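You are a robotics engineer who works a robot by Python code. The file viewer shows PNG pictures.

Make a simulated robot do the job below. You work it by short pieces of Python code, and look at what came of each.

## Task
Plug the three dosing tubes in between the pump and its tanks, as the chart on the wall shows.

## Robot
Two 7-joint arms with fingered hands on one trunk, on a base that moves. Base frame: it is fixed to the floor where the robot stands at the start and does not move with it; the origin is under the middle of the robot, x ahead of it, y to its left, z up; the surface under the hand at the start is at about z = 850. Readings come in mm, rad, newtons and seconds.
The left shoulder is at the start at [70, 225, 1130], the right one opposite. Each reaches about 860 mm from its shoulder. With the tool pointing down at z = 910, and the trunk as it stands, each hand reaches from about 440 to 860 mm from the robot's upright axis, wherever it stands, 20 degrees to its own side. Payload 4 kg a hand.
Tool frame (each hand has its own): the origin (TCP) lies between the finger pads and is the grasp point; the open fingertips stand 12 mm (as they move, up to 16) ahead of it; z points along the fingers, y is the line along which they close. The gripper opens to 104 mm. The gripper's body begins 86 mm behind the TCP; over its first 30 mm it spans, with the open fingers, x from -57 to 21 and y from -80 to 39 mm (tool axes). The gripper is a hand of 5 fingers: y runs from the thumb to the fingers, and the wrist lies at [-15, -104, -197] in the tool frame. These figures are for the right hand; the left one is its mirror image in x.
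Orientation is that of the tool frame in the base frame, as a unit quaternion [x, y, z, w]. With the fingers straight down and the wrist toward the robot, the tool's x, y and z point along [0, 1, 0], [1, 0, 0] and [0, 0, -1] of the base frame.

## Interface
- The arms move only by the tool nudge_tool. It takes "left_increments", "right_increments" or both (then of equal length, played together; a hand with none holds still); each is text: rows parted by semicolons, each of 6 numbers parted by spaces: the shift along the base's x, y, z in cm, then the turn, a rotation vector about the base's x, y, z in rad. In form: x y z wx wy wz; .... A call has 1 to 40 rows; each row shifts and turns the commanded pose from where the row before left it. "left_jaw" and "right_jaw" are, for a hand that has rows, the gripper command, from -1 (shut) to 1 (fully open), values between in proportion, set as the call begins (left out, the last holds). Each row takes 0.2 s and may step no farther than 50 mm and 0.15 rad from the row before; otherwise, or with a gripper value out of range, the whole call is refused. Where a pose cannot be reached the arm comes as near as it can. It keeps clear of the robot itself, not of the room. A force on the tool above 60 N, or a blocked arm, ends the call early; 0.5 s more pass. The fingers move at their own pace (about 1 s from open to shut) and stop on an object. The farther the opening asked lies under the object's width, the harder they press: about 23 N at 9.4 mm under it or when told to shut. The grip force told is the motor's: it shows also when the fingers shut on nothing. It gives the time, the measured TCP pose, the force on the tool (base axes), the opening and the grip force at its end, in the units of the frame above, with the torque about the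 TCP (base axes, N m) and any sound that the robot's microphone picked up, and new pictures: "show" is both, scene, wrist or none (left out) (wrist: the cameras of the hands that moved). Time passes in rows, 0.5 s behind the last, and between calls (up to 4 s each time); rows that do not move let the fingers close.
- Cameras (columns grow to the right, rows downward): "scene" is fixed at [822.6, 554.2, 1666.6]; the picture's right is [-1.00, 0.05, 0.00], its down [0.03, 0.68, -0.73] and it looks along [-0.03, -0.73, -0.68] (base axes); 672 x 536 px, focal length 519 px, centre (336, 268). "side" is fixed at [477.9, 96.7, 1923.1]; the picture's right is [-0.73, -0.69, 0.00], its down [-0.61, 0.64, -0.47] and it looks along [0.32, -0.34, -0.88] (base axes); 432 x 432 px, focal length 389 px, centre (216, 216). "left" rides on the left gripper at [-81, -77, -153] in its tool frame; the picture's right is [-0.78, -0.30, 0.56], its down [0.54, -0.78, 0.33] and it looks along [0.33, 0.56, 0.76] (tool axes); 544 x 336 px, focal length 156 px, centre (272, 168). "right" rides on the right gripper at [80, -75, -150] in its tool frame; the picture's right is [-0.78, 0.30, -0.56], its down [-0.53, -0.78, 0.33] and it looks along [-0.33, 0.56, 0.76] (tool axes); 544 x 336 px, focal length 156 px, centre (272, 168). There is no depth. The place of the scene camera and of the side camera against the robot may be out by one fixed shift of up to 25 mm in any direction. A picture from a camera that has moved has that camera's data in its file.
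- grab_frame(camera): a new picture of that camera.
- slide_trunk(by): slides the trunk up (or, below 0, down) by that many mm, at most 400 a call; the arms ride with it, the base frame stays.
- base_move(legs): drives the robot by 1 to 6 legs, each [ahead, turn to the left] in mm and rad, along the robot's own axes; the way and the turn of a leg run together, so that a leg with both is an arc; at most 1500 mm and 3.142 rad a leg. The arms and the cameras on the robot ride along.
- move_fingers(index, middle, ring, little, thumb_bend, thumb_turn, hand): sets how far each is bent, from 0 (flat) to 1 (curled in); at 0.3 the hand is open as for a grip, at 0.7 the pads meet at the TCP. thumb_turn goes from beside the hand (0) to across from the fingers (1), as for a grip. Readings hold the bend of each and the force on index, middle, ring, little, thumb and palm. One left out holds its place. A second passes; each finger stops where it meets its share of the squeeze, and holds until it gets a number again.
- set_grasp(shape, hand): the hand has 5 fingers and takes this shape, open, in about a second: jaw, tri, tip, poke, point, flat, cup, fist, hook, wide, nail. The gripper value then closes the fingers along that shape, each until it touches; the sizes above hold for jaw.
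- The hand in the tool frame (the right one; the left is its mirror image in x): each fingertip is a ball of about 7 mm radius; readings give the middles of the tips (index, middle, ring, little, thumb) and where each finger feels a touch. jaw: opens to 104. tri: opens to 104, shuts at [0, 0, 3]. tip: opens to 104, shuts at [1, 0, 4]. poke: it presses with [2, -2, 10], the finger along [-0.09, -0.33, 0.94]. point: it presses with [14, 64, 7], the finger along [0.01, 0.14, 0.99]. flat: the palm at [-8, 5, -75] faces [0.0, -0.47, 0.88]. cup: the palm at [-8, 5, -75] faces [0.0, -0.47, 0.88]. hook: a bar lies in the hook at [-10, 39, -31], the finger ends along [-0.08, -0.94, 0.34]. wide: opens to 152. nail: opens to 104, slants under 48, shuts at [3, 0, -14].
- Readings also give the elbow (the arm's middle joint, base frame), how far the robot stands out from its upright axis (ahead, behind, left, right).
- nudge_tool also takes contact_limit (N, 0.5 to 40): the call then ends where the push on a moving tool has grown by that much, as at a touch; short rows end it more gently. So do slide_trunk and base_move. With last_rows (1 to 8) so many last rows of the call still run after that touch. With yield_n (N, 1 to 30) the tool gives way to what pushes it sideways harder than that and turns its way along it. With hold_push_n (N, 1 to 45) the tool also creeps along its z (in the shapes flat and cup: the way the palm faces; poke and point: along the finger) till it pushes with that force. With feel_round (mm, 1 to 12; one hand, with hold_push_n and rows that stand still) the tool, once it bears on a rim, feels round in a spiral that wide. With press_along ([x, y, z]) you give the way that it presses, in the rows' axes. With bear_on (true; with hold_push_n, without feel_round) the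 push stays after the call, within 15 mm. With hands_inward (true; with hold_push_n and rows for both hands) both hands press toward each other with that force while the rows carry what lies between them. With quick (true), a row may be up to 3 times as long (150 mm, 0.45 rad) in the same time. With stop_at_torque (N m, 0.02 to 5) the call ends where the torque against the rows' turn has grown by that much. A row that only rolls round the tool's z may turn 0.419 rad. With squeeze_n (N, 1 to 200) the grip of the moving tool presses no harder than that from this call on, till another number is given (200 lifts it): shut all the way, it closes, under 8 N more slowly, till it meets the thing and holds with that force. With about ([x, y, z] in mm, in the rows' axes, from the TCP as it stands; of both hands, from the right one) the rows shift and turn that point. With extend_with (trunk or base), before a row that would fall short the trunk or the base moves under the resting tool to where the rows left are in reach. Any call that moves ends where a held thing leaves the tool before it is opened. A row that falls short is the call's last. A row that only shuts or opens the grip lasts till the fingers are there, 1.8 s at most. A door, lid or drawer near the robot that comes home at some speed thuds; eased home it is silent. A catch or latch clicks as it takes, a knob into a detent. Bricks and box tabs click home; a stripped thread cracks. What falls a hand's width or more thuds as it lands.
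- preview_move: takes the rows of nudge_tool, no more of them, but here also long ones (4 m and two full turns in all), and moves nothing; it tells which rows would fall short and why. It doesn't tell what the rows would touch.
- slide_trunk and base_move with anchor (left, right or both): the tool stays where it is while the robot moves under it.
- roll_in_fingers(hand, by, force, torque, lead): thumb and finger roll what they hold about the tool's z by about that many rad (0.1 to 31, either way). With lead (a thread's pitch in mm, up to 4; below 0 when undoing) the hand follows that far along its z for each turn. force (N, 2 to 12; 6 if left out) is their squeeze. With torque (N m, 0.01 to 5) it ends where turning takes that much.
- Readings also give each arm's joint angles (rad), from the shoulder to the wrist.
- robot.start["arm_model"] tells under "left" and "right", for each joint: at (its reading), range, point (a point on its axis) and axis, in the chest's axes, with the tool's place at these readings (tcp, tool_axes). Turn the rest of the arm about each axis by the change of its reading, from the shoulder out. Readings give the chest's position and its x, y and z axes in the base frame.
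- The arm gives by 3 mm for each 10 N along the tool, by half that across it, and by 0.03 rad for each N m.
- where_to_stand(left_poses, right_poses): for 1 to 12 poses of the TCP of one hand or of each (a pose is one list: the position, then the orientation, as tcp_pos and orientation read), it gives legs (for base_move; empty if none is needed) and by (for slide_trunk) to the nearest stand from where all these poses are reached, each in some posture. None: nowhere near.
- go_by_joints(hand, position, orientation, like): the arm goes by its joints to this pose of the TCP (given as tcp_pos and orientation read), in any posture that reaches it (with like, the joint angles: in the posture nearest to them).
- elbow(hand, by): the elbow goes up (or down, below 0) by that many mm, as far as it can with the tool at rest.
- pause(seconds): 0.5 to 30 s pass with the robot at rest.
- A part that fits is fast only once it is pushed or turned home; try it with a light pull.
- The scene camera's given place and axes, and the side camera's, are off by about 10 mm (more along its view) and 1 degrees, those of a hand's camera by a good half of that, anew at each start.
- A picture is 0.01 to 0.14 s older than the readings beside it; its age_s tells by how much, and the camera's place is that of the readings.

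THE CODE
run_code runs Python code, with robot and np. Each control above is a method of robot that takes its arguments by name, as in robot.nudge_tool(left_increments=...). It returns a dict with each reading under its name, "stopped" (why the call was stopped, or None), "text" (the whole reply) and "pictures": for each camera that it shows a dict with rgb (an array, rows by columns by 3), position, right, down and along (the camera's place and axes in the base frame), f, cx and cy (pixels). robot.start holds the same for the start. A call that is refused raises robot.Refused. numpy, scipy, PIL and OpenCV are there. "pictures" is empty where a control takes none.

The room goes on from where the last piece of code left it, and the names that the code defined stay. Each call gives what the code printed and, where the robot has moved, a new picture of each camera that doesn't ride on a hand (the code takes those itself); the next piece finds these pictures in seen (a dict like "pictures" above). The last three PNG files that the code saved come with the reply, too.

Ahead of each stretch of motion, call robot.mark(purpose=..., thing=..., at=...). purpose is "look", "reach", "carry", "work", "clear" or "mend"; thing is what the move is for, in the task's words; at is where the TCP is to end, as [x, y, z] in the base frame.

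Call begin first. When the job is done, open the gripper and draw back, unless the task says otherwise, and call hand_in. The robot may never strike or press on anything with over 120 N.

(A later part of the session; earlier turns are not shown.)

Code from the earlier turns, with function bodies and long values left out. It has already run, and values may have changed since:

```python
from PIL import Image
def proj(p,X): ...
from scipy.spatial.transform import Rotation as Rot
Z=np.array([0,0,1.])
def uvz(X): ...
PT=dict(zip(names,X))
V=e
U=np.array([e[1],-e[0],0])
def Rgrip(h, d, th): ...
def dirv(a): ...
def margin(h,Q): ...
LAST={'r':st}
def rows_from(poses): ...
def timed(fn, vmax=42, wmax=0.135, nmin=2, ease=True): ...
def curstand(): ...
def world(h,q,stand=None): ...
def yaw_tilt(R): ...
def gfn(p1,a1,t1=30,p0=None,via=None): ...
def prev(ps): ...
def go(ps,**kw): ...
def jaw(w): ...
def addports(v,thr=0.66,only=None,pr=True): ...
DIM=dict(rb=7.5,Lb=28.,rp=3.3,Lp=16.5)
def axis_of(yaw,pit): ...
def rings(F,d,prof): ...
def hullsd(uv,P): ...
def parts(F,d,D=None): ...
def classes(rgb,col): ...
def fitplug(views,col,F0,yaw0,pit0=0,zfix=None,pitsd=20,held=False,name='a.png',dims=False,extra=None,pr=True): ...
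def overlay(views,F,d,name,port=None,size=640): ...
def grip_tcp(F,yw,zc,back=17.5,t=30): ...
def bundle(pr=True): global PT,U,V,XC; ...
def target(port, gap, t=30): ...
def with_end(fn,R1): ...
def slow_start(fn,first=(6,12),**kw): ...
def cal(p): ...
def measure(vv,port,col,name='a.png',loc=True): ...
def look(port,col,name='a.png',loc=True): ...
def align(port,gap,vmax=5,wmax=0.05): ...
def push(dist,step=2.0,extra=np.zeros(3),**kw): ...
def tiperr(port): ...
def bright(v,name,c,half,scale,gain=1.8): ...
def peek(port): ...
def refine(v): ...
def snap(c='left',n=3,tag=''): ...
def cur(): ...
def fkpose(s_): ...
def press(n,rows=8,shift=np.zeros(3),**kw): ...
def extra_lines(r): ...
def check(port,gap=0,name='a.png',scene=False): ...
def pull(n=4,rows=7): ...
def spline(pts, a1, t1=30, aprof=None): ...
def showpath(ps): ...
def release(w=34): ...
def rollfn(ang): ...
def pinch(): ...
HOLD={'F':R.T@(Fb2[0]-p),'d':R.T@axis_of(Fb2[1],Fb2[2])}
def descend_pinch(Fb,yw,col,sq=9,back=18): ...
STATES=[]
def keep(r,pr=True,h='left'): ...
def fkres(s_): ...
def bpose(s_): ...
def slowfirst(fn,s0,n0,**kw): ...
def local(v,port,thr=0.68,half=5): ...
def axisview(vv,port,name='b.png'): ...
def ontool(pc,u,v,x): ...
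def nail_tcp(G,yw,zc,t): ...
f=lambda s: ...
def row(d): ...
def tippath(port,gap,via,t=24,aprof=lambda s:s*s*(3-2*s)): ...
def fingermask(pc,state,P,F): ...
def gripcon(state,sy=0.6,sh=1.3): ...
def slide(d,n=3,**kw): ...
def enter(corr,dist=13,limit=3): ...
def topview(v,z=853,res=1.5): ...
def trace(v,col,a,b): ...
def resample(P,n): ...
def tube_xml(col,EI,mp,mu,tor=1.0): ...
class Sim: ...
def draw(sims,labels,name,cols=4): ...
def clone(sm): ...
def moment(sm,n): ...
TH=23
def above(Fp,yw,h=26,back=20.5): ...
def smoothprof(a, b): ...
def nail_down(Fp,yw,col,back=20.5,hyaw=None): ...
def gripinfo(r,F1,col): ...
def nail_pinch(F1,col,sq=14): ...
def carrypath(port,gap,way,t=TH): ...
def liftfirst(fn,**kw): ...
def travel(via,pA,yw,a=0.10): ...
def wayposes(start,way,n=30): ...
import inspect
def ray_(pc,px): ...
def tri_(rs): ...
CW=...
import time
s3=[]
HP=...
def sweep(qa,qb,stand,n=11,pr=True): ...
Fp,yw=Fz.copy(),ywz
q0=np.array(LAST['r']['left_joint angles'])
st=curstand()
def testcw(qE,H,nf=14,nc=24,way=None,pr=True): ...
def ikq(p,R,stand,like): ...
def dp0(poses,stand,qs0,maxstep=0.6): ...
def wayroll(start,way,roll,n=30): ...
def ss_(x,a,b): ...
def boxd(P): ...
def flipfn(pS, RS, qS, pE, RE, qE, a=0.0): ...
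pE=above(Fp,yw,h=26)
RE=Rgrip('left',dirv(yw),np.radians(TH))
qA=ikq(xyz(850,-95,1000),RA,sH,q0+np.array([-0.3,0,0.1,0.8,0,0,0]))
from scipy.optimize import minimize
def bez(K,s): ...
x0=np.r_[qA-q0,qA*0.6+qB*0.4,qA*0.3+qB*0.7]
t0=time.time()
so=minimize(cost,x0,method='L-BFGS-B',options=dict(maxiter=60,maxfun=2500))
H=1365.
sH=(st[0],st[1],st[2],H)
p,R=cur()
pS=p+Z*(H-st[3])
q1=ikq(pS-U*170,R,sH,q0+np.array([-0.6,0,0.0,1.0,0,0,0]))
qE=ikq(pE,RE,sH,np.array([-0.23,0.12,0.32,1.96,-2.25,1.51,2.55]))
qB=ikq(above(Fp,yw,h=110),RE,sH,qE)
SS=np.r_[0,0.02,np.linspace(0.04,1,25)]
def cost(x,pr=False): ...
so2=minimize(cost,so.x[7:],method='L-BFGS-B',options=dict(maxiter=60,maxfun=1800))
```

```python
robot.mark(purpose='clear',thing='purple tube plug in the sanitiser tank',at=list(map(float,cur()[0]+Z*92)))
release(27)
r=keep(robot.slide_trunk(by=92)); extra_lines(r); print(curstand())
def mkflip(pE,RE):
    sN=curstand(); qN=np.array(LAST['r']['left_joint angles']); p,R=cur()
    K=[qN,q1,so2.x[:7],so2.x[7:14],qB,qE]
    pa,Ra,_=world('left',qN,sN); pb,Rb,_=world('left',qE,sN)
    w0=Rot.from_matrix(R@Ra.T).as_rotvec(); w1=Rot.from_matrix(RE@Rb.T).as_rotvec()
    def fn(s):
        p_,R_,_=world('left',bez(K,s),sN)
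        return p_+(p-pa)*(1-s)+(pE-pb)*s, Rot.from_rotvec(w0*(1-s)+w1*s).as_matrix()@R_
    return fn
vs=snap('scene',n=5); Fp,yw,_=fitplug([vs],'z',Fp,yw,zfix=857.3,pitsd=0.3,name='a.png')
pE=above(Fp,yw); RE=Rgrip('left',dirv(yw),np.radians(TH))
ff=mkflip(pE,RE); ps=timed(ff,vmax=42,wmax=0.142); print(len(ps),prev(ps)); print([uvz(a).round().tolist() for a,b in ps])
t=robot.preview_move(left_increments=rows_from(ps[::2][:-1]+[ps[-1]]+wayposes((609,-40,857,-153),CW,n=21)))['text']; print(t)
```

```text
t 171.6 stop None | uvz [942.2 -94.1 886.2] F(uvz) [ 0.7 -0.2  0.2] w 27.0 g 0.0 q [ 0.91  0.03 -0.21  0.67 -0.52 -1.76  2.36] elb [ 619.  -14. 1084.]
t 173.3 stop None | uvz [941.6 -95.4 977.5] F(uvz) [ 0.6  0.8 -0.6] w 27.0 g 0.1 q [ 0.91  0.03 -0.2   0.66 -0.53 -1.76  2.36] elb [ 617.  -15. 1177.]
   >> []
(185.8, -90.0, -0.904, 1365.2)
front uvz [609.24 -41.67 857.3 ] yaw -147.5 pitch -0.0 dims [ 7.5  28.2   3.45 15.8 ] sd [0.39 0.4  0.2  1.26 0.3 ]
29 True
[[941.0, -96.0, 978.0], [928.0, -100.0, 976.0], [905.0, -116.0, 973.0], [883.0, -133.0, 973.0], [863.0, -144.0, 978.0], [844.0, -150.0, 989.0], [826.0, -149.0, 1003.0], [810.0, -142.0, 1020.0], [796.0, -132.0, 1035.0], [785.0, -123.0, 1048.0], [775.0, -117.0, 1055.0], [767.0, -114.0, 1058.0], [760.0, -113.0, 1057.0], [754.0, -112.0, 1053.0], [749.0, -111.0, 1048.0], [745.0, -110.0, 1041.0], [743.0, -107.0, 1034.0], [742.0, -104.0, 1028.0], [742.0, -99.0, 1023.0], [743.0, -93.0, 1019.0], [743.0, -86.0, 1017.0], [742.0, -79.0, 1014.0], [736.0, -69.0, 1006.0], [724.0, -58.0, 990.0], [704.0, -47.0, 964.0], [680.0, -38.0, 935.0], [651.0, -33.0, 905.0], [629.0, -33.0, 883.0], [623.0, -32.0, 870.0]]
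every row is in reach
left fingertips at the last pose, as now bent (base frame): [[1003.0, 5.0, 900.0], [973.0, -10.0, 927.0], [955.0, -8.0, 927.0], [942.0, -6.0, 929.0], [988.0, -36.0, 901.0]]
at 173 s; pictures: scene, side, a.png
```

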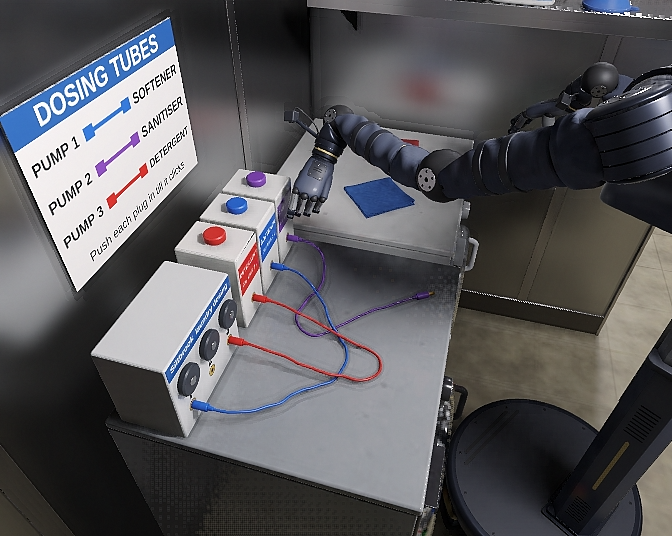

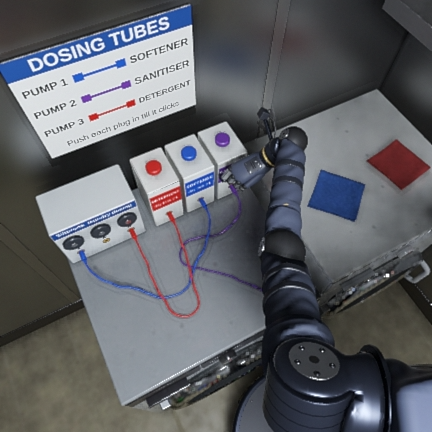

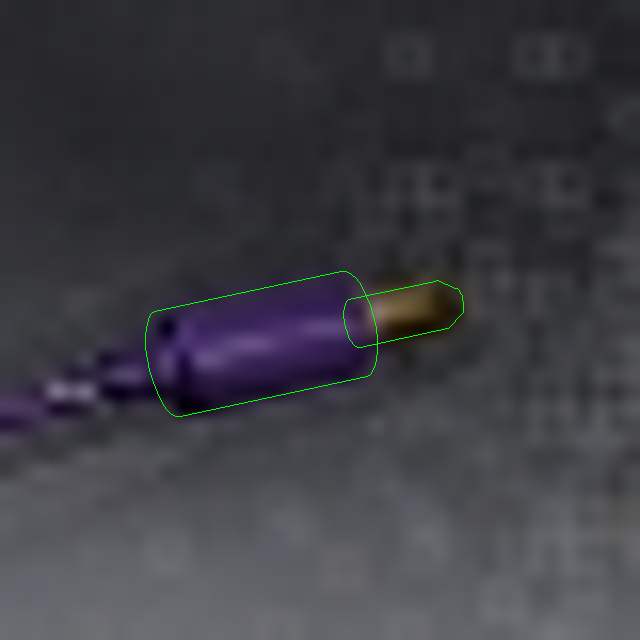

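```python
probe=[(pE+Z*30,Rgrip('left',dirv(yw+a),np.radians(TH))) for a in np.linspace(15,140,9)]
t=robot.preview_move(left_increments=rows_from(ps+probe))['text']; print(t)
if 'short' in t:
    robot.mark(purpose='reach',thing='purple tube, second plug',at=list(map(float,pE)))
    r=go(ps); extra_lines(r)
    vl=snap('left'); Fp,yw,_=fitplug([vl],'z',Fp,yw,zfix=857.3,pitsd=0.3,held=True,name='a.png')
    Image.fromarray(vl['rgb']).resize((1360,840),Image.BICUBIC).save('b.png')
```

```text
every row is in reach
left fingertips at the last pose, as now bent (base frame): [[585.0, -213.0, 914.0], [554.0, -223.0, 941.0], [536.0, -219.0, 941.0], [524.0, -215.0, 943.0], [566.0, -251.0, 915.0]]
at 173 s; pictures: scene, side
```

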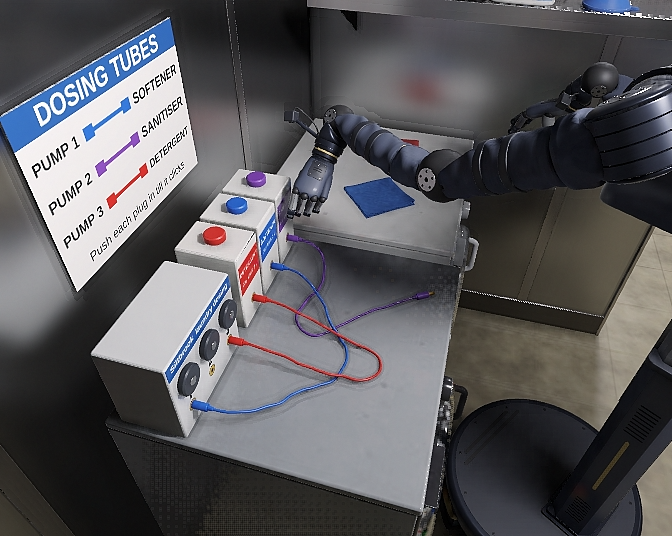

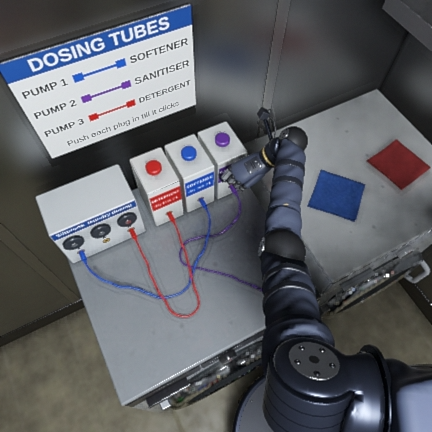

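```python
def pv(ps_,tag=''):
    t=robot.preview_move(left_increments=rows_from(ps_))['text']; print(tag,len(ps_)-1,t.split('left fingertips')[0][:420].strip())
co=ps[::2][:-1]+[ps[-1]]
g=gfn(pE,yw,TH); direct=[g(s) for s in np.linspace(0,1,len(co))]
for nm,a in (('flip',co),('direct',direct)):
    pv(a+[(pE+Z*30,Rgrip('left',dirv(yw+x),np.radians(TH))) for x in np.arange(1,21)*15],nm+' ccw')
    pv(a+[(pE+Z*30,Rgrip('left',dirv(yw-x),np.radians(TH))) for x in np.arange(1,21)*15],nm+' cw')
    pv(a+wayposes((609,-41,857,-148),CW,n=24),nm+' carry')
```

```text
flip ccw 34 left hand would fall short: row 25, 26, 27, 28, 29, 30, 31, 32, 33, 34 (row 25: the arm would meet the robot's body; short by 1.0 mm and 0.244 rad; another posture of the arm reaches the last pose; with extend_with the robot looks for a place from which the rows are in reach)
flip cw 34 left hand would fall short: row 33, 34 (row 33: joint 3, 5 at its end (1 is at the shoulder); short by 3.0 mm and 0.175 rad; another posture of the arm reaches the last pose; with extend_with the robot looks for a place from which the rows are in reach)
flip carry 38 every row is in reach
direct ccw 34 left hand would fall short: row 25, 26, 27, 28, 29, 30, 31, 32, 33, 34 (row 25: the arm would meet the robot's body; short by 0.0 mm and 0.227 rad; another posture of the arm reaches the last pose; with extend_with the robot looks for a place from which the rows are in reach)
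direct cw 34 left hand would fall short: row 34 (row 34: joint 3, 7 at its end (1 is at the shoulder); short by 2.0 mm and 0.297 rad; another posture of the arm reaches the last pose; with extend_with the robot looks for a place from which the rows are in reach)
direct carry 38 every row is in reach
at 173 s; pictures: scene, side
```

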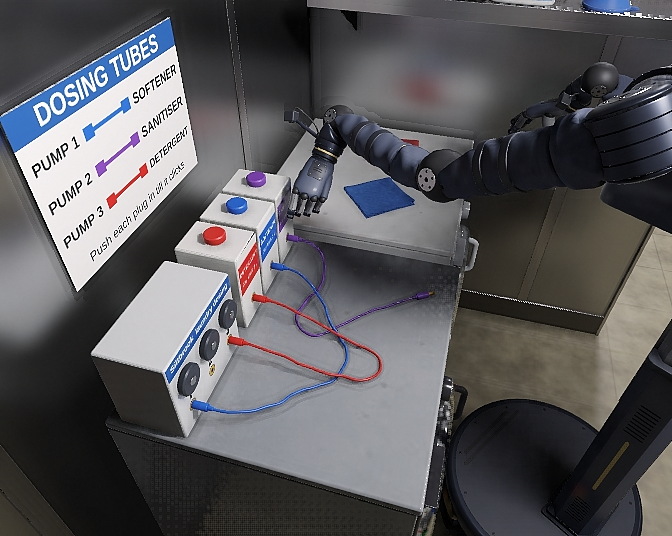

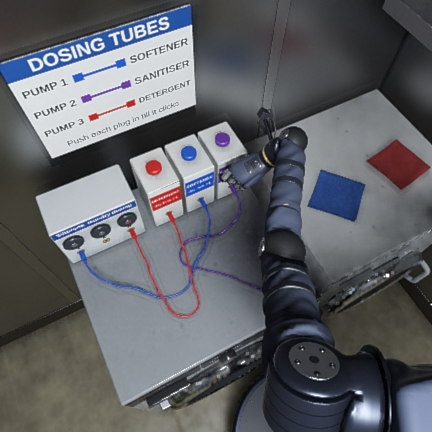

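```python
co=[ff(s) for s in np.linspace(0,1,13)]; direct=[g(s) for s in np.linspace(0,1,8)]
car=wayposes((609,-41,857,-148),CW,n=18); pl,Rl=car[-1]
for nm,a in (('flip',co),('direct',direct)):
    for an,ax in (('cw',-Z),('ccw',Z),('roll+',U),('roll-',-U),('pitch+',V),('pitch-',-V)):
        pr_=[(pl,Rot.from_rotvec(ax*np.radians(x)).as_matrix()@Rl) for x in np.arange(1,10)*10]
        t=robot.preview_move(left_increments=rows_from(a+car+pr_))['text'].split('left fingertips')[0]
        import re; m=re.search(r'\(row (\d+): ([^;]*);',t); n0=len(a+car)-1
        print(nm,an,'ok' if m is None else ((int(m.group(1))-n0)*10,m.group(2)))
```

```text
flip cw ok
flip ccw (50, 'the arm is stretched')
flip roll+ (50, 'joint 4 at its end (1 is at the shoulder)')
flip roll- (70, 'joint 4 at its end (1 is at the shoulder)')
flip pitch+ (40, 'joint 4 at its end (1 is at the shoulder)')
flip pitch- (80, 'the arm is stretched')
direct cw ok
direct ccw (50, 'the arm is stretched')
direct roll+ (60, 'the arm is stretched')
direct roll- (70, 'the arm is stretched')
direct pitch+ (40, 'the arm is stretched')
direct pitch- (80, 'the arm is stretched')
at 173 s; pictures: scene, side
```

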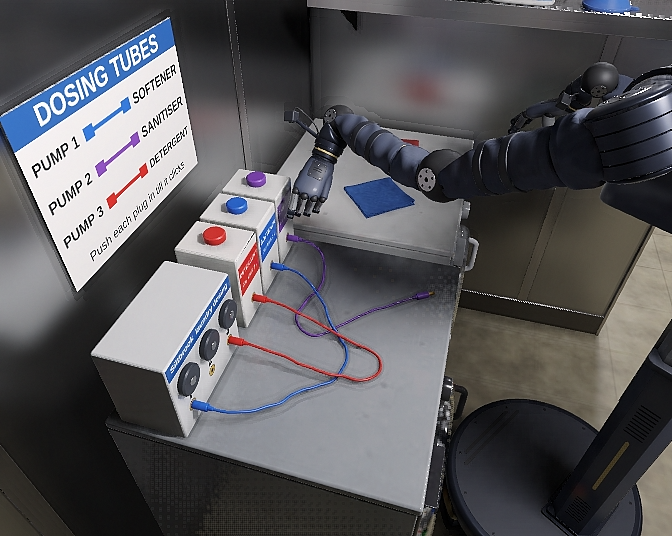

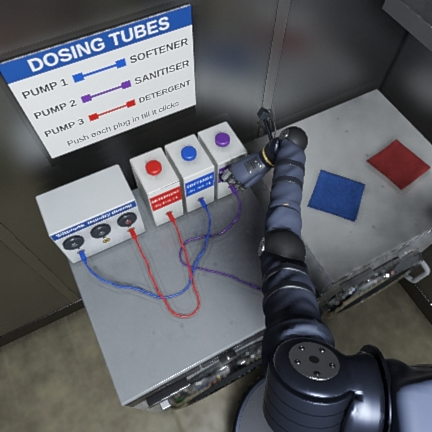

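```python
rng_=np.random.default_rng(1)
def res_(ps_):
    t=robot.preview_move(left_increments=rows_from(ps_))['text'].split('left fingertips')[0]; m=re.search(r'short: row ([\d, ]+) \(row (\d+): ([^;]*);([^;]*);',t)
    return 'ok' if m is None else (m.group(1),m.group(3)[:22],m.group(4))
co=[ff(s) for s in np.linspace(0,1,11)]; direct=[g(s) for s in np.linspace(0,1,5)]
for i in range(8):
    w=np.array(CW,float); w[1:4]+=rng_.normal(0,1,(3,4))*[15,25,6,12]
    car=wayposes((609,-41,857,-148),w.tolist(),n=29); pl,Rl=car[-1]; ex=[(pl,Rot.from_rotvec(-Z*0.5).as_matrix()@Rl)]
    print(i,'flip',res_(co+car+ex),'direct',res_(direct+car+ex))
```

```text
0 flip ok direct ok
1 flip ok direct ok
2 flip ok direct ok
3 flip ok direct ok
4 flip ok direct ok
5 flip ok direct ok
6 flip ok direct ok
7 flip ok direct ok
at 173 s; pictures: scene, side
```

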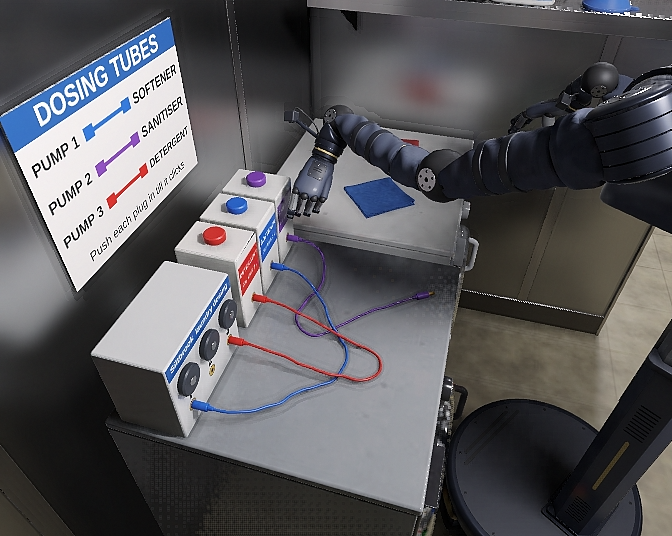

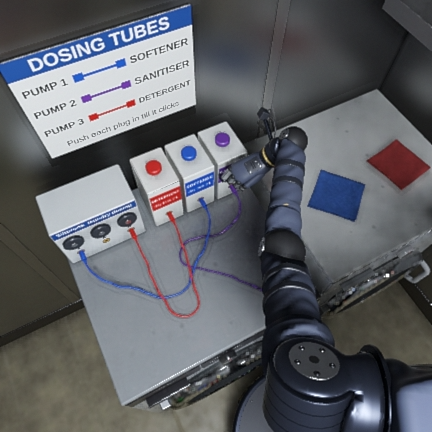

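```python
robot.mark(purpose='reach',thing='purple tube, second plug',at=list(map(float,pE)))
r=go(ps); extra_lines(r)
vl=snap('left'); Fp,yw,_=fitplug([vl],'z',Fp,yw,zfix=857.3,pitsd=0.3,held=True,name='a.png')
Image.fromarray(vl['rgb']).resize((1360,840),Image.BICUBIC).save('b.png')
```

```text
t 180.0 stop None | uvz [622.8 -32.2 869.7] F(uvz) [ 0.2 -0.  -0.6] w 27.0 g 0.0 q [ 1.12  1.13 -2.2   1.87 -0.8  -0.16  2.44] elb [ 657.  298. 1288.]
   >> []
front uvz [609.37 -42.63 857.32] yaw -147.2 pitch -0.0 dims [ 7.5  28.2   3.45 15.8 ] sd [0.14 0.14 0.2  0.55 0.3 ]
at 180 s; pictures: scene, side, a.png, b.png
```

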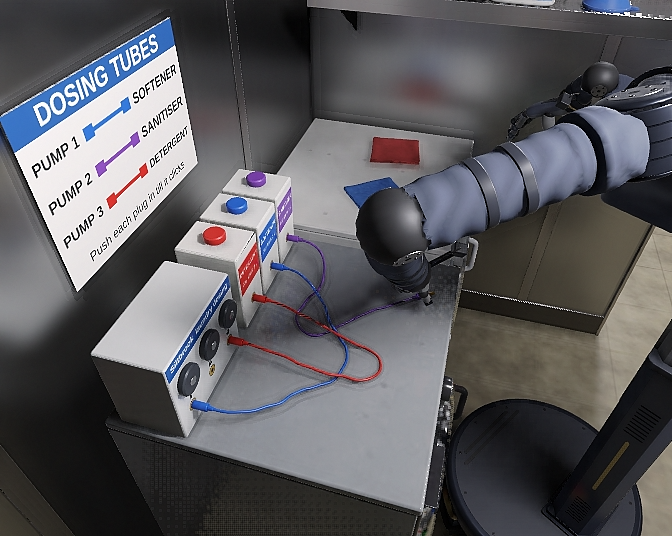

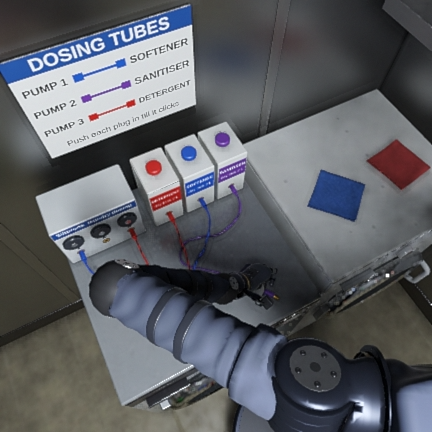

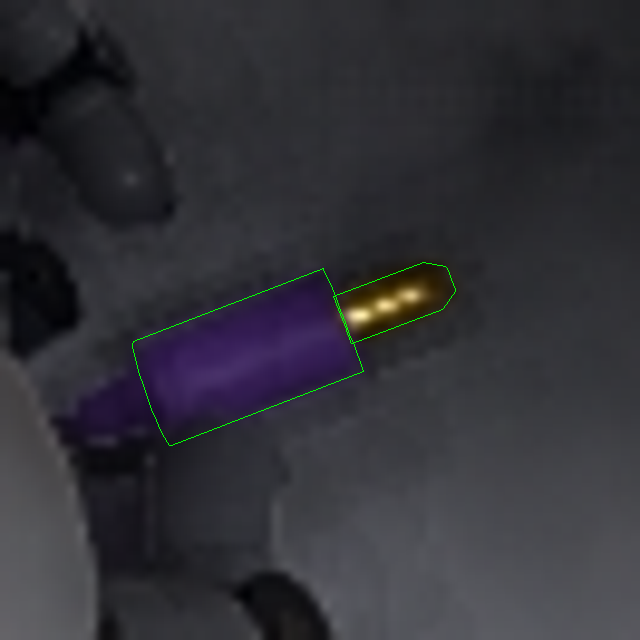

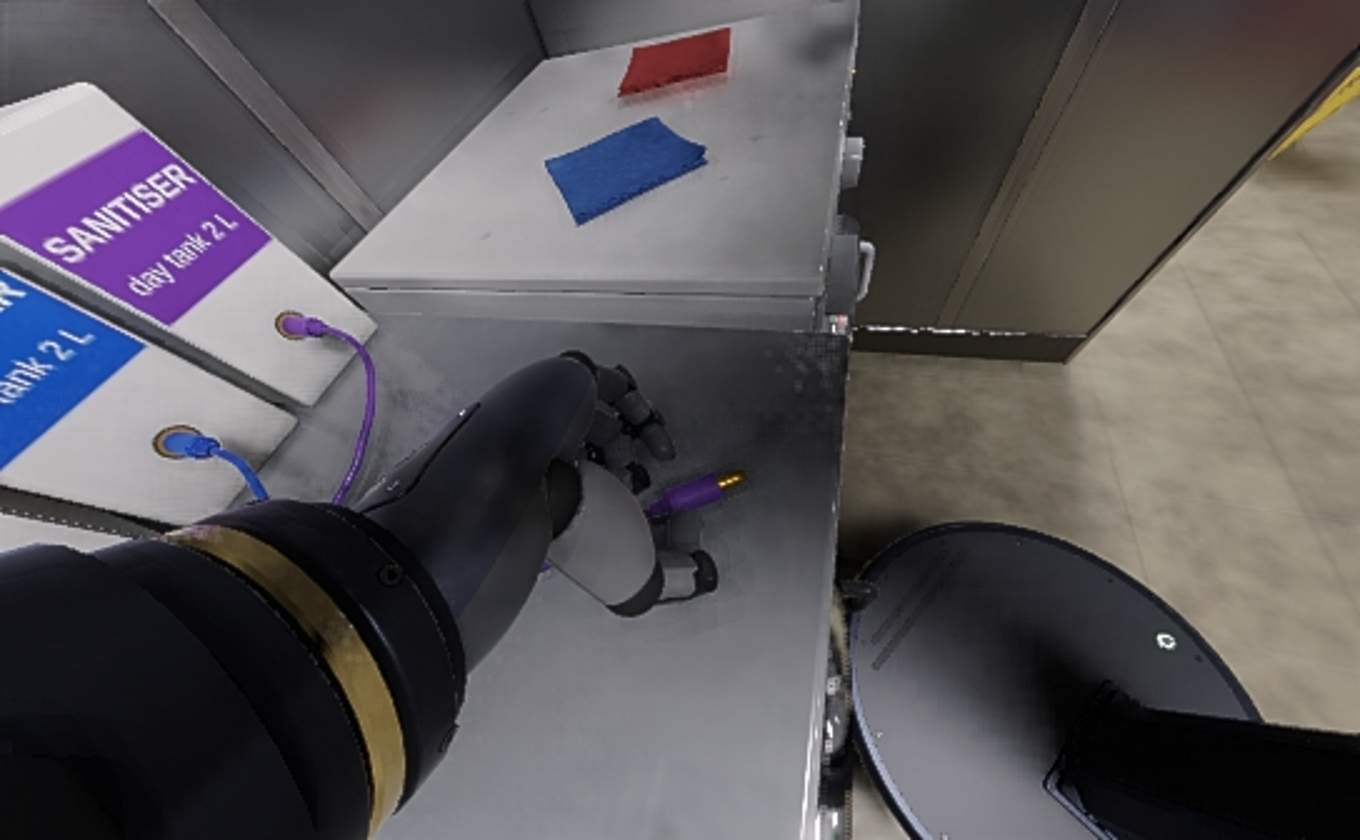

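```python
car=wayposes((609,-42,857,-147),CW,n=36); pl,Rl=car[-1]
t=res_([cur()]+car+[(pl,Rot.from_rotvec(-Z*0.5).as_matrix()@Rl)]); print(t)
qN=np.array(LAST['r']['left_joint angles']); m,qs=dp0(car,curstand(),qN,maxstep=0.5); print(m); print(qs[::4].round(2))
if t=='ok':
    robot.mark(purpose='reach',thing='purple tube, second plug',at=list(map(float,nail_tcp(Fp-dirv(yw)*20,yw,857,TH))))
    F1,ok=nail_down(Fp,yw,'z',back=20); print(ok)
    if ok: r=nail_pinch(F1,'z')
```

```text
ok
0.31943721229875127
[[ 1.12  1.13 -2.2   1.87 -0.8  -0.16  2.44]
 [ 0.97  1.15 -1.95  1.81 -1.18  0.07  2.68]
 [ 1.01  1.13 -1.86  1.71 -0.89  0.57  2.06]
 [ 1.24  1.06 -2.09  1.62 -0.89  0.97  1.64]
 [ 1.28  1.07 -2.11  1.63 -1.18  1.31  1.3 ]
 [ 1.27  1.16 -2.09  1.7  -1.6   1.52  0.89]
 [ 1.12  1.28 -1.94  1.69 -2.07  1.53  0.4 ]
 [ 0.87  1.3  -1.68  1.54 -2.4   1.33 -0.02]
 [ 0.87  1.22 -1.66  1.31 -2.44  1.14 -0.26]
 [ 0.95  1.13 -1.71  1.1  -2.36  1.07 -0.37]]
t 182.1 stop stopped in row 7 (left hand): the force on the tool changed by as much as was asked; the commanded pose now lies on the row's line, as far along as the tool got | uvz [622.7 -32.4 843.4] F(uvz) [-0.6  0.1  1.7] w 27.3 g 0.0 q [ 0.95  1.1  -2.04  1.78 -0.88 -0.13  2.49] elb [ 651.  300. 1258.]
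   tips [[636.8, -49.1, 857.0], [614.9, -12.5, 858.2]] [0.2, 0.0, 0.0, 0.0, 0.9, 0.0] [None, None, None, None, [3.4, -24.1, -8.1]]
front uvz [608.32 -42.13 857.06] yaw -145.2 pitch -0.0 dims [ 7.5  28.2   3.45 15.8 ] sd [0.12 0.13 0.2  0.41 0.3 ]
   grip behind front 20.8, side -0.7, tips z 857.6
True
t 183.6 stop None | uvz [623.1 -31.1 843.6] F(uvz) [-0.9  0.5  0.3] w 10.2 g 6.3 q [ 0.94  1.1  -2.03  1.78 -0.89 -0.13  2.49] elb [ 647.  300. 1263.]
    [[-4.6, 11.6, -14.4], [-3.1, -13.0, -15.6]] [5.5, 0.0, 0.0, 0.0, 5.5, 0.1] [[-3.9, 7.3, -14.4], None, None, None, [-3.1, -8.3, -14.9]]
   >> []
   contact [624.8  -29.51 858.05]
front uvz [607.28 -40.29 857.37] yaw -146.4 pitch 0.0 dims [ 7.5  28.2   3.45 15.8 ] sd [0.12 0.13 0.2  0.49 0.3 ]
{'F': array([-22.45,  -0.89,  -6.68]), 'd': array([-0.92,  0.02,  0.39])}
at 184 s; pictures: scene, side, a.png, b.png
```

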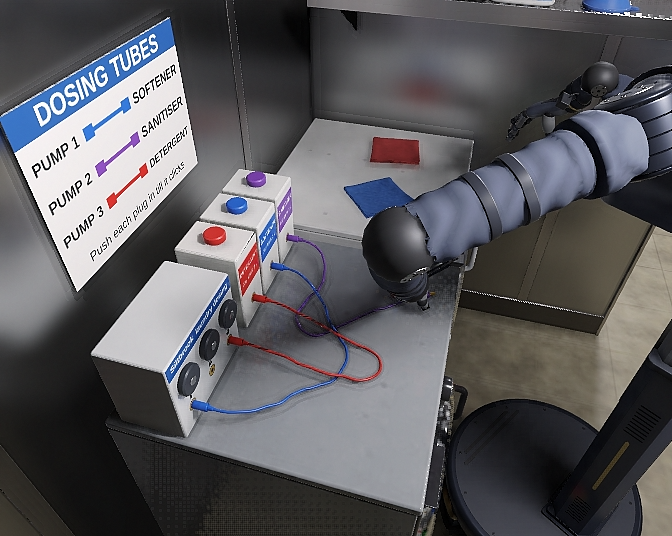

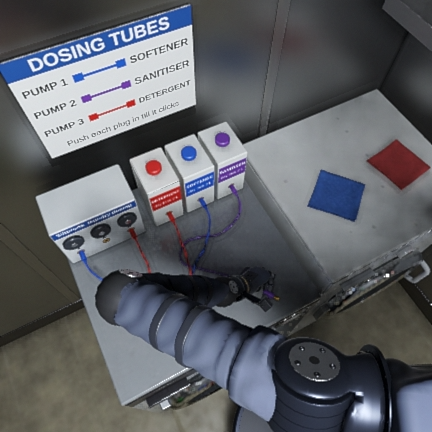

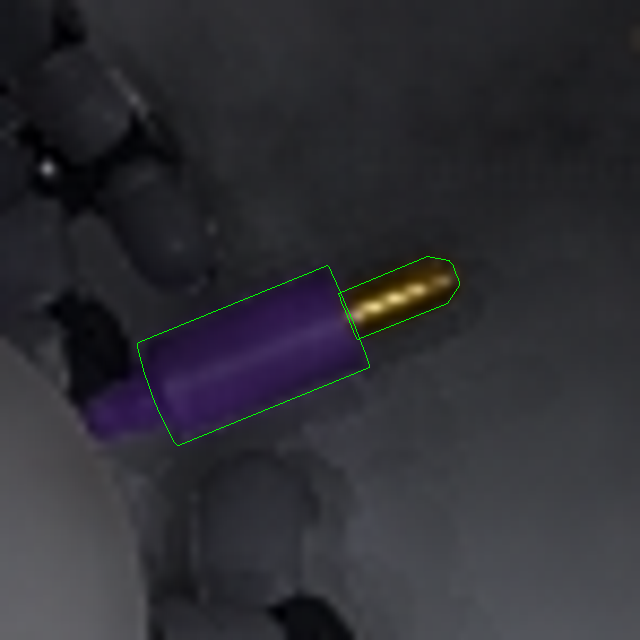

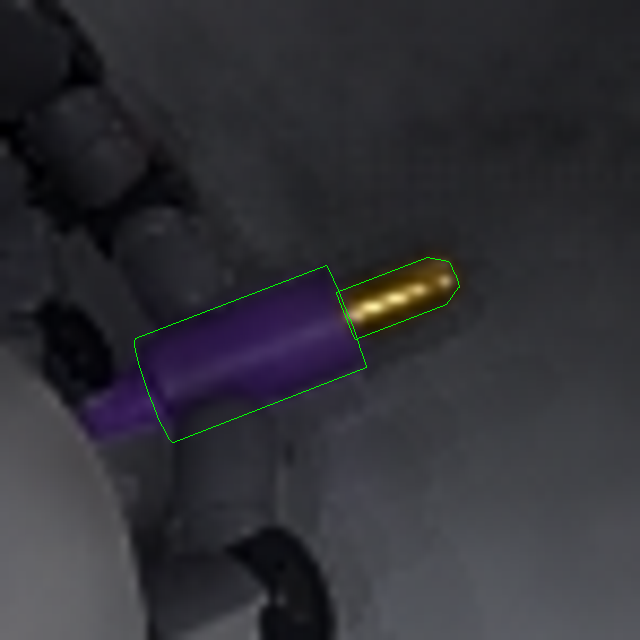

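```python
src=inspect.getsource(carrypath).replace('def carrypath(port,gap,way,t=TH)','def carrycw(port,gap,way,t=TH)').replace('np.r_[Fe,0]','np.r_[Fe,-360]'); exec(src)
WAY=[(607,-39,882,-149),(600,0,905,-185),(630,150,925,-255),(770,285,930,-322),(895,307,904,-357)]
fn,p1=carrycw('p2',12,WAY)
ps=liftfirst(fn,vmax=34,wmax=0.132); showpath(ps); print(len(ps),prev(ps))
pl,Rl=ps[-1]; 
if len(ps)<=39: print(res_(ps+[(pl+U*35,Rl),(pl+U*35,Rot.from_rotvec(-Z*0.4).as_matrix()@Rl)]))
out=[]
for c0 in s3:
    c=clone(c0); c.carry('z1',[(609,-43,882,c0.plug('z1')[3]-5)]+WAY[1:]+[(931,309,900,-360)],6.5); out.append(c); print(moment(c,'z1'),c.shape('z')[:,2].round())
draw(out,['a','b'],'a.png',cols=2)
```

```text
[623. -31. 843.] [-147.   23.] | [623. -31. 846.] [-147.   23.] | [623. -32. 852.] [-147.   23.] | [623. -32. 860.] [-148.   23.] | [623. -30. 868.] [-151.   23.] | [622. -27. 876.] [-156.   23.] | [621. -23. 881.] [-164.   23.] | [620. -17. 885.] [-171.   23.] | [619. -10. 888.] [-179.   23.] | [618.  -2. 890.] [174.  23.] | [617.   7. 893.] [166.  23.] | [616.  18. 895.] [159.  23.] | [616.  31. 897.] [151.  23.] | [616.  45. 899.] [144.  23.] | [617.  60. 901.] [136.  23.] | [619.  75. 903.] [129.  23.] | [622.  92. 905.] [121.  23.] | [626. 109. 907.] [114.  23.] | [632. 127. 909.] [106.  23.] | [638. 145. 911.] [99. 23.] | [647. 162. 913.] [91. 23.] | [657. 180. 915.] [84. 23.] | [669. 197. 917.] [76. 23.] | [682. 214. 918.] [69. 23.] | [697. 230. 918.] [61. 23.] | [713. 246. 918.] [54. 23.] | [731. 260. 918.] [46. 23.] | [750. 272. 916.] [39. 23.] | [771. 282. 913.] [31. 23.] | [793. 291. 908.] [24. 23.] | [817. 298. 903.] [16. 23.] | [845. 303. 896.] [ 9. 23.] | [877. 307. 889.] [ 2. 23.] | [902. 309. 886.] [-1. 23.] | [913. 310. 885.] [-1. 23.] | 
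35 True
ok
[ 0.4 -1.4  4.6] [900. 900. 897. 894. 890. 886. 883. 879. 876. 872. 866. 860. 855. 853. 853. 856. 860. 866. 871. 878. 885. 891. 896. 900. 900.]
[ 2.9  1.7 10.1] [900. 900. 901. 902. 903. 904. 903. 900. 894. 884. 870. 858. 853. 853. 861. 873. 885. 895. 900. 901. 901. 901. 899. 900. 901.]
at 184 s; pictures: scene, side, a.png
```

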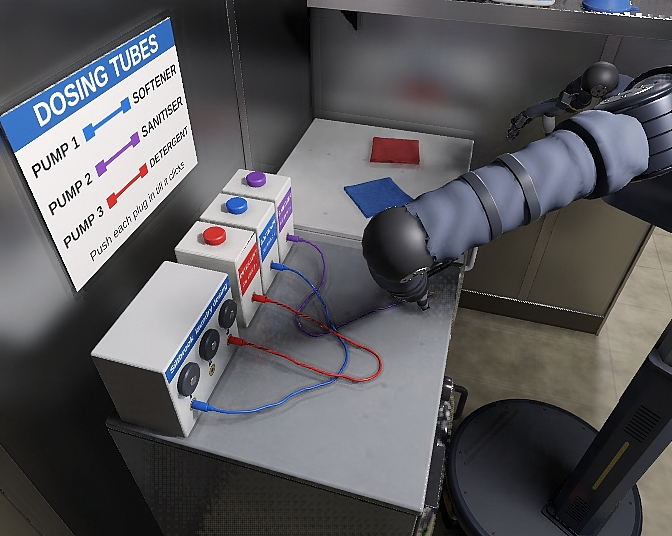

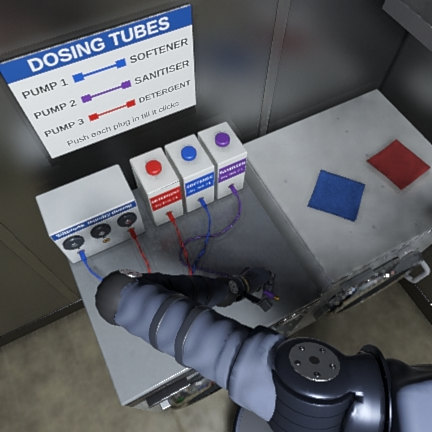

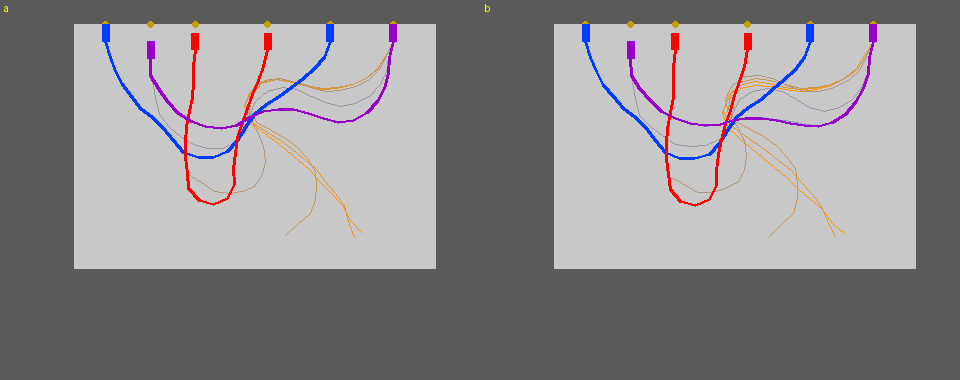

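```python
robot.mark(purpose='carry',thing='purple tube plug to pump port 2',at=list(map(float,p1)))
r=go(ps); extra_lines(r); print(r['left_fingertips'][0],r['left_fingertips'][4],r['left_finger forces'],r['left_touch'])
F,d,vv=look('p2','z'); axisview(vv,'p2')
```

```text
t 190.9 stop None | uvz [912.5 308.5 883.5] F(uvz) [ 0.6 -0.4 -0.4] w 7.5 g 6.1 q [ 1.2   1.16 -2.15  1.28 -2.32  1.03 -0.16] elb [ 658.  306. 1307.]
   >> []
[-3.2, 11.3, -13.0] [-3.6, -12.8, -14.9] [9.1, 0.1, 0.1, 0.0, 9.2, 0.0] [[-4.0, 5.5, -12.9], None, None, None, [-3.1, -8.5, -15.1]]
port match [(0.7, [-0.1, 1.6, 0.8]), (0.76, [-0.3, -0.1, -0.1])]
front uvz [930.66 307.6  898.97] yaw 1.9 pitch 4.4 dims [ 7.5  28.2   3.45 15.8 ] sd [0.12 0.11 0.23 0.43 0.82]
tip - port (uvz) [-12.85  -0.68   0.35] in tool [-22.66  -0.38  -7.15] [-0.95  0.05  0.32] was [-22.45  -0.89  -6.68] [-0.92  0.02  0.39]
at 192 s; pictures: scene, side, a.png, b.png
```

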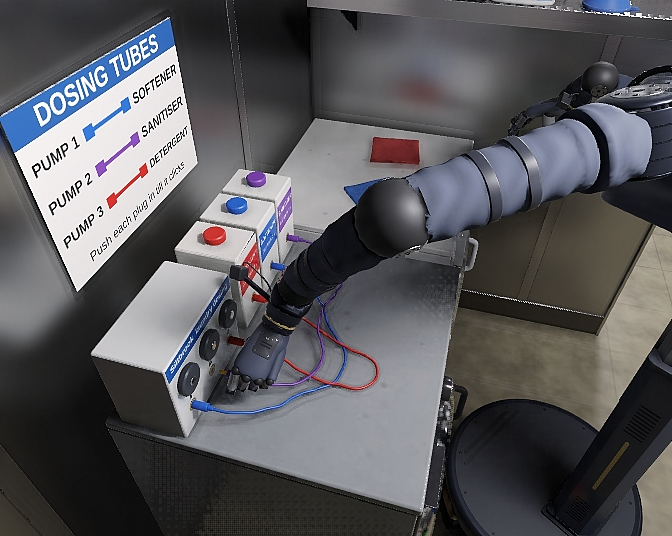

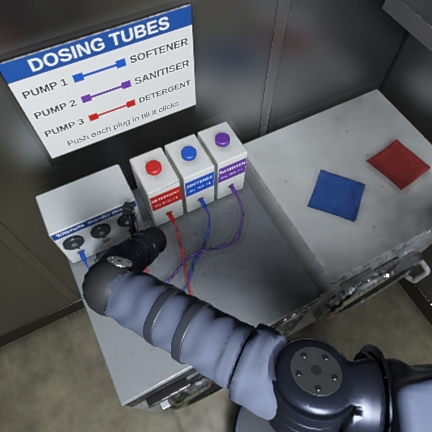

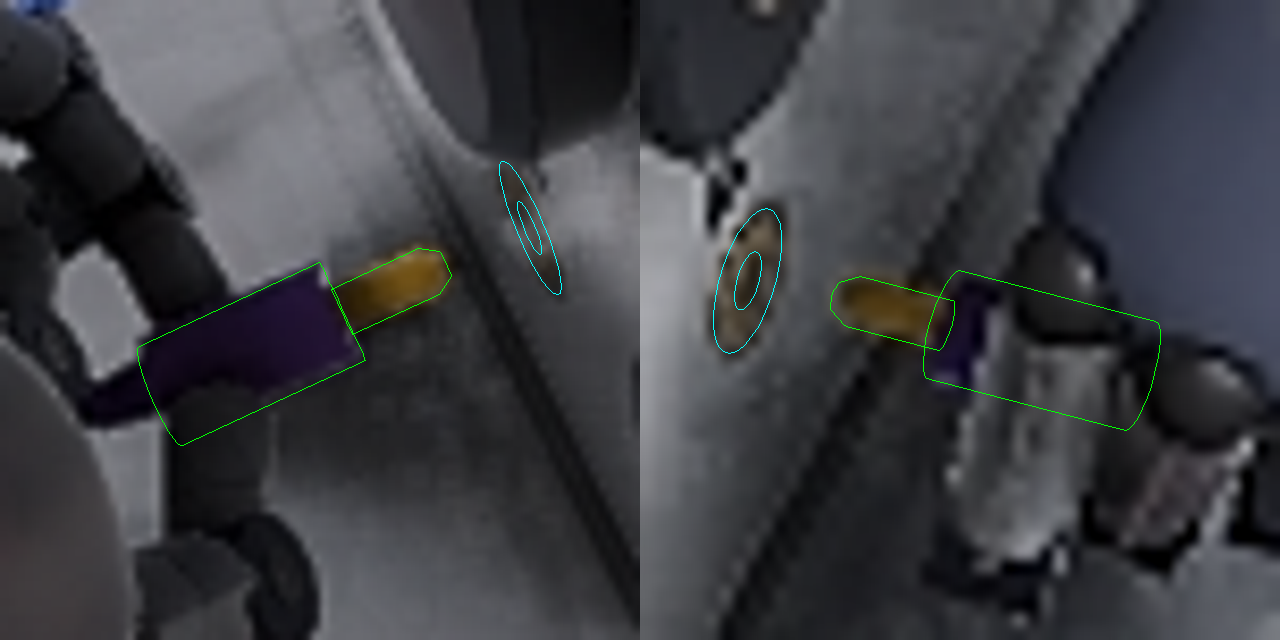

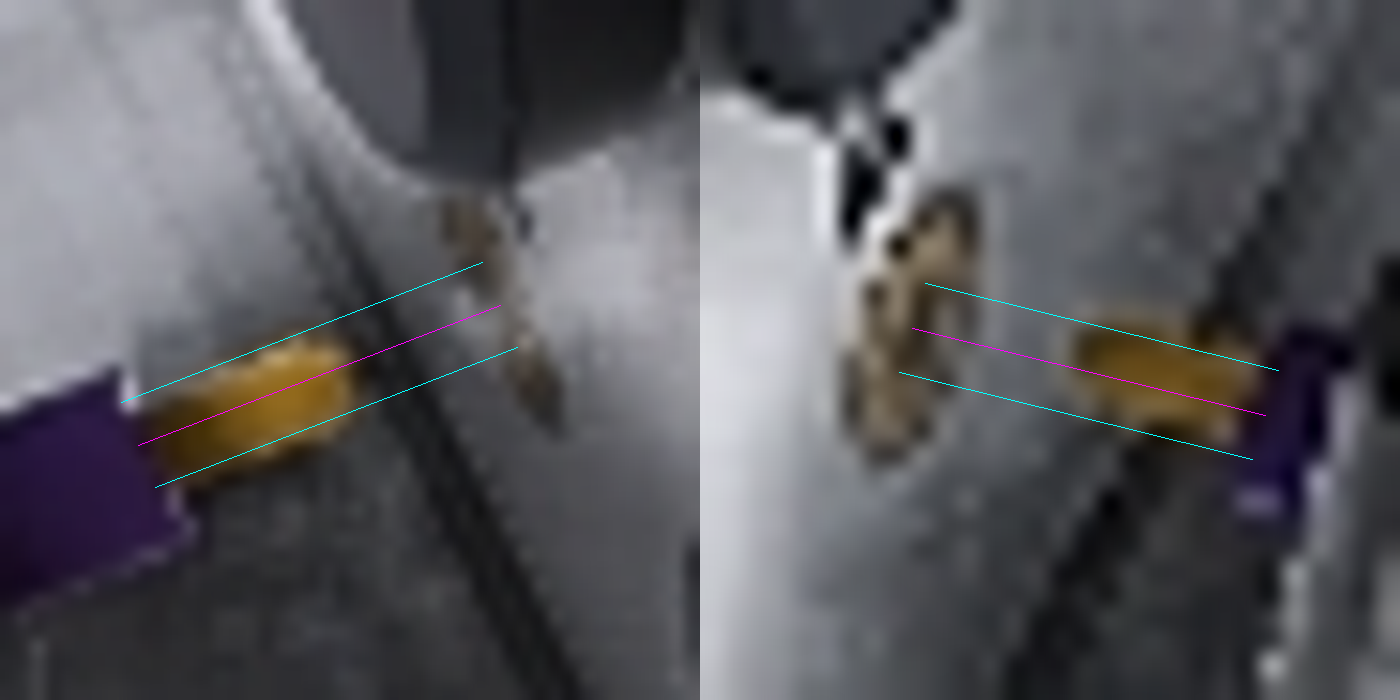

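```python
for s in STATES:
    if 'snap' in s['text'] or (uvz(np.array(s['left_tcp_pos']))[0]>938 and uvz(np.array(s['left_tcp_pos']))[1]>200):
        p_,R_=bpose(s); print(s['time'],uvz(p_),np.round(yaw_tilt(R_),1),s['left_shape'],'snap' in s['text'],uvz(np.array(s['left_contact_force'])),s['left_finger forces'])
print(yaw_tilt(cur()[1]))
v=vv[1]; c=proj(cal(v),PT['p2']+Z*40-U*25); Image.fromarray(np.clip(v['rgb']*1.5,0,255).astype(np.uint8)).crop((int(c[0])-60,int(c[1])-60,int(c[0])+60,int(c[1])+60)).resize((840,840),Image.BICUBIC).save('a.png')
Image.fromarray(np.clip(vv[0]['rgb']*1.3,0,255).astype(np.uint8)).resize((1360,840),Image.BICUBIC).save('b.png')
```

```text
38.1 [942.68 385.52 908.94] [-6.9 27.1] tip False [-16.69  -0.37   5.2 ] [15.6, 0.1, 0.0, 0.0, 17.2, 0.0]
41.5 [942.67 385.83 910.23] [-6.7 27.2] tip False [-0.35  0.41 -0.9 ] [0.0, 0.1, 0.0, 0.1, 0.0, 0.0]
46.6 [945.96 384.15 895.91] [-1.9 29.8] tip True [-19.39   0.08  -1.  ] [23.1, 0.1, 0.1, 0.0, 20.1, 0.0]
48.2 [941.58 381.58 895.34] [-2.4 30.2] tip False [ 4.53  2.52 -3.  ] [22.4, 0.0, 0.0, 0.1, 18.7, 0.0]
87.7 [945.94  10.03 885.64] [11.3 23.9] nail True [-15.63   0.53   0.7 ] [21.3, 0.0, 0.1, 0.1, 20.9, 0.0]
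113.8 [944.3  234.3  885.81] [ 1.6 22.4] nail True [-17.48  -0.85   0.8 ] [20.7, 0.0, 0.0, 0.1, 21.2, 0.0]
115.3 [942.61 234.09 885.49] [ 0.7 22.6] nail False [ 4.69 -0.71  0.2 ] [19.4, 0.0, 0.1, 0.0, 20.1, 0.1]
117.7 [942.36 233.02 886.15] [ 0.8 22.7] nail False [-0.34 -1.17  0.1 ] [0.0, 0.1, 0.0, 0.1, 0.1, 0.1]
139.3 [944.23 114.13 885.73] [ 2.5 22.8] nail True [-17.66   1.2    0.3 ] [21.5, 0.0, 0.0, 0.0, 20.3, 0.0]
168.2 [946.07 -95.25 884.86] [ 3.8 20.8] nail True [-17.55   2.72  -0.6 ] [19.9, 0.0, 0.0, 0.0, 18.1, 0.0]
(np.float64(-0.8220636715171652), np.float64(22.860060580078553))
at 192 s; pictures: a.png, b.png
```

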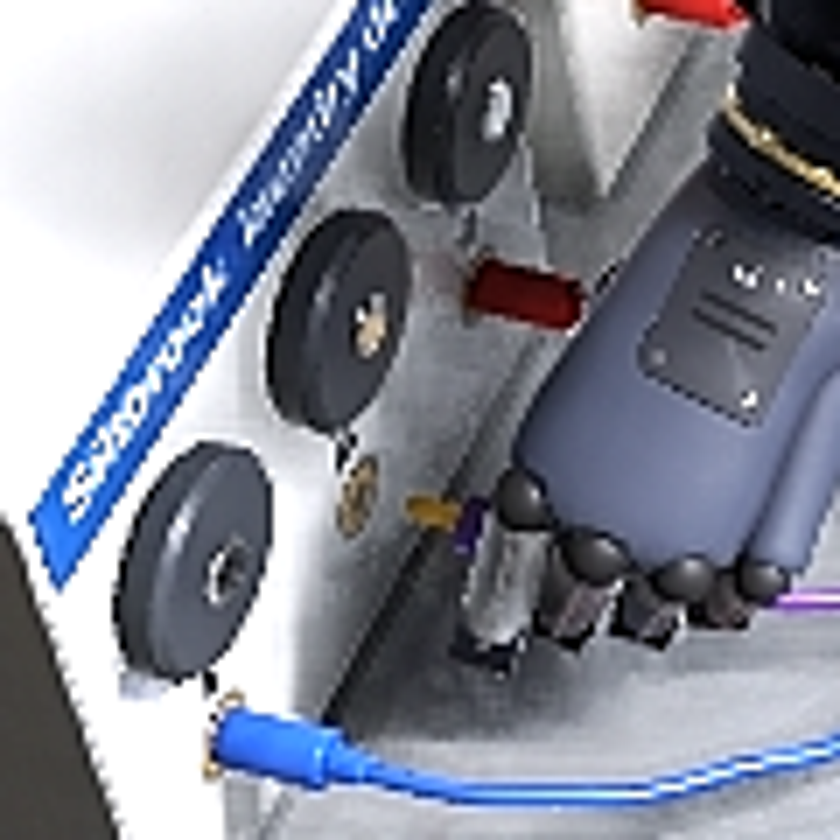

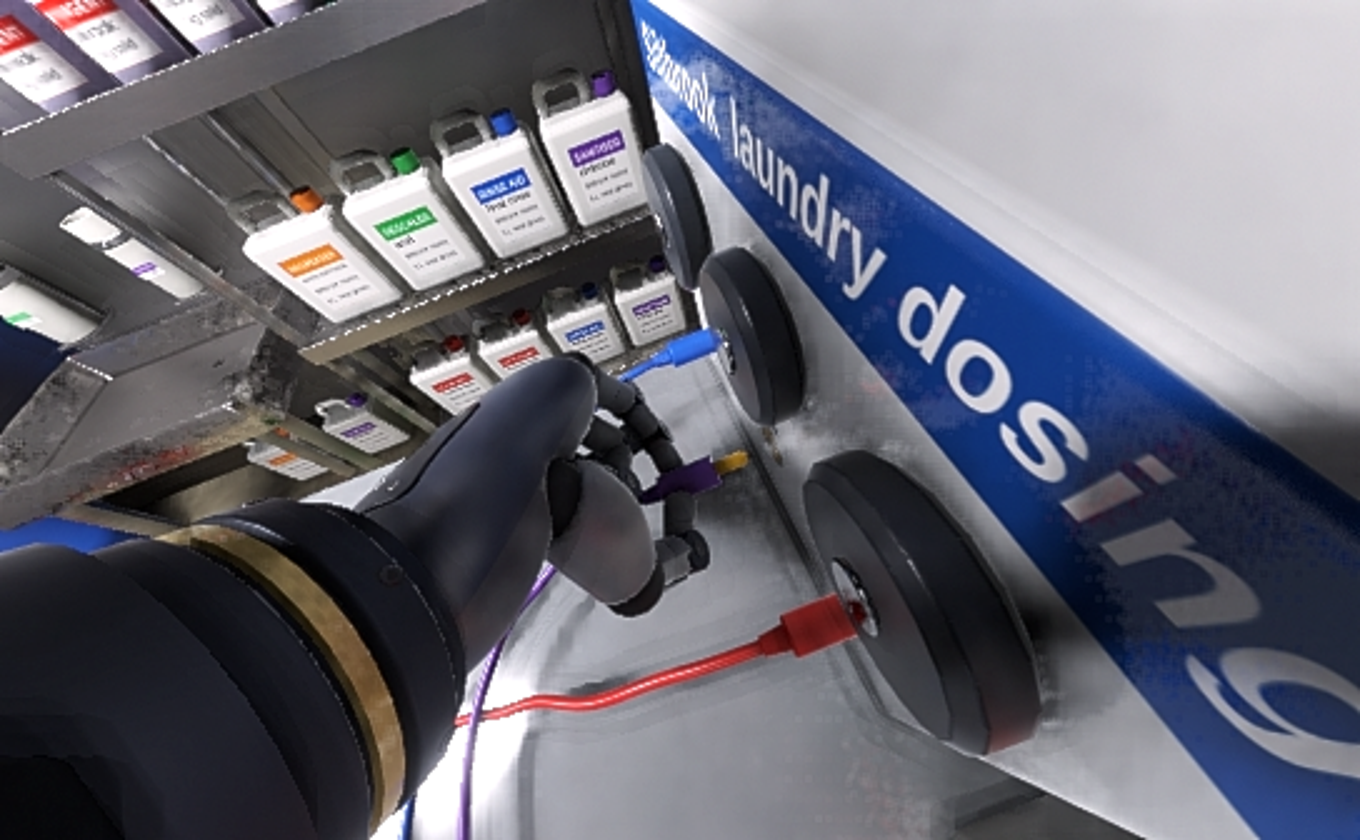

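```python
def align2(port,gap,dt,vmax=3,wmax=0.05):
    p,R=cur(); d=R@HOLD['d']; ax=np.cross(d,dt); ang=np.arctan2(np.linalg.norm(ax),d@dt); w=ax/(np.linalg.norm(ax)+1e-12)*ang
    tipt=HOLD['F']+HOLD['d']*DIM['Lp']; t0=p+R@tipt; t1=PT[port]-U*gap
    def fn(s):
        Rs=Rot.from_rotvec(w*s).as_matrix()@R; return t0+(t1-t0)*s-Rs@tipt,Rs
    return timed(fn,vmax=vmax,wmax=wmax,ease=False)
ps=align2('p2',6.5,axis_of(0,3.4)); showpath(ps)
robot.mark(purpose='carry',thing='purple tube plug to pump port 2',at=list(map(float,ps[-1][0])))
r=go(ps); F,d,vv=look('p2','z'); axisview(vv,'p2')
```

```text
[913. 308. 884.] [-1. 23.] | [915. 309. 884.] [-1. 23.] | [917. 309. 884.] [-2. 22.] | [919. 310. 884.] [-3. 22.] | 
t 192.6 stop None | uvz [917.6 309.7 885.5] F(uvz) [ 0.3 -1.3 -1. ] w 8.2 g 6.4 q [ 1.18  1.17 -2.11  1.26 -2.32  1.01 -0.22] elb [ 656.  307. 1306.]
port match [(0.64, None), (0.76, [-0.2, -0.1, -0.1])]
front uvz [936.3  308.16 898.42] yaw -3.0 pitch 3.7 dims [ 7.5  28.2   3.45 15.8 ] sd [0.13 0.12 0.24 0.42 0.83]
tip - port (uvz) [-7.2  -1.47 -0.39] in tool [-22.37  -1.25  -5.57] [-0.95 -0.01  0.32] was [-22.66  -0.38  -7.15] [-0.95  0.05  0.32]
at 193 s; pictures: scene, side, a.png, b.png
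```

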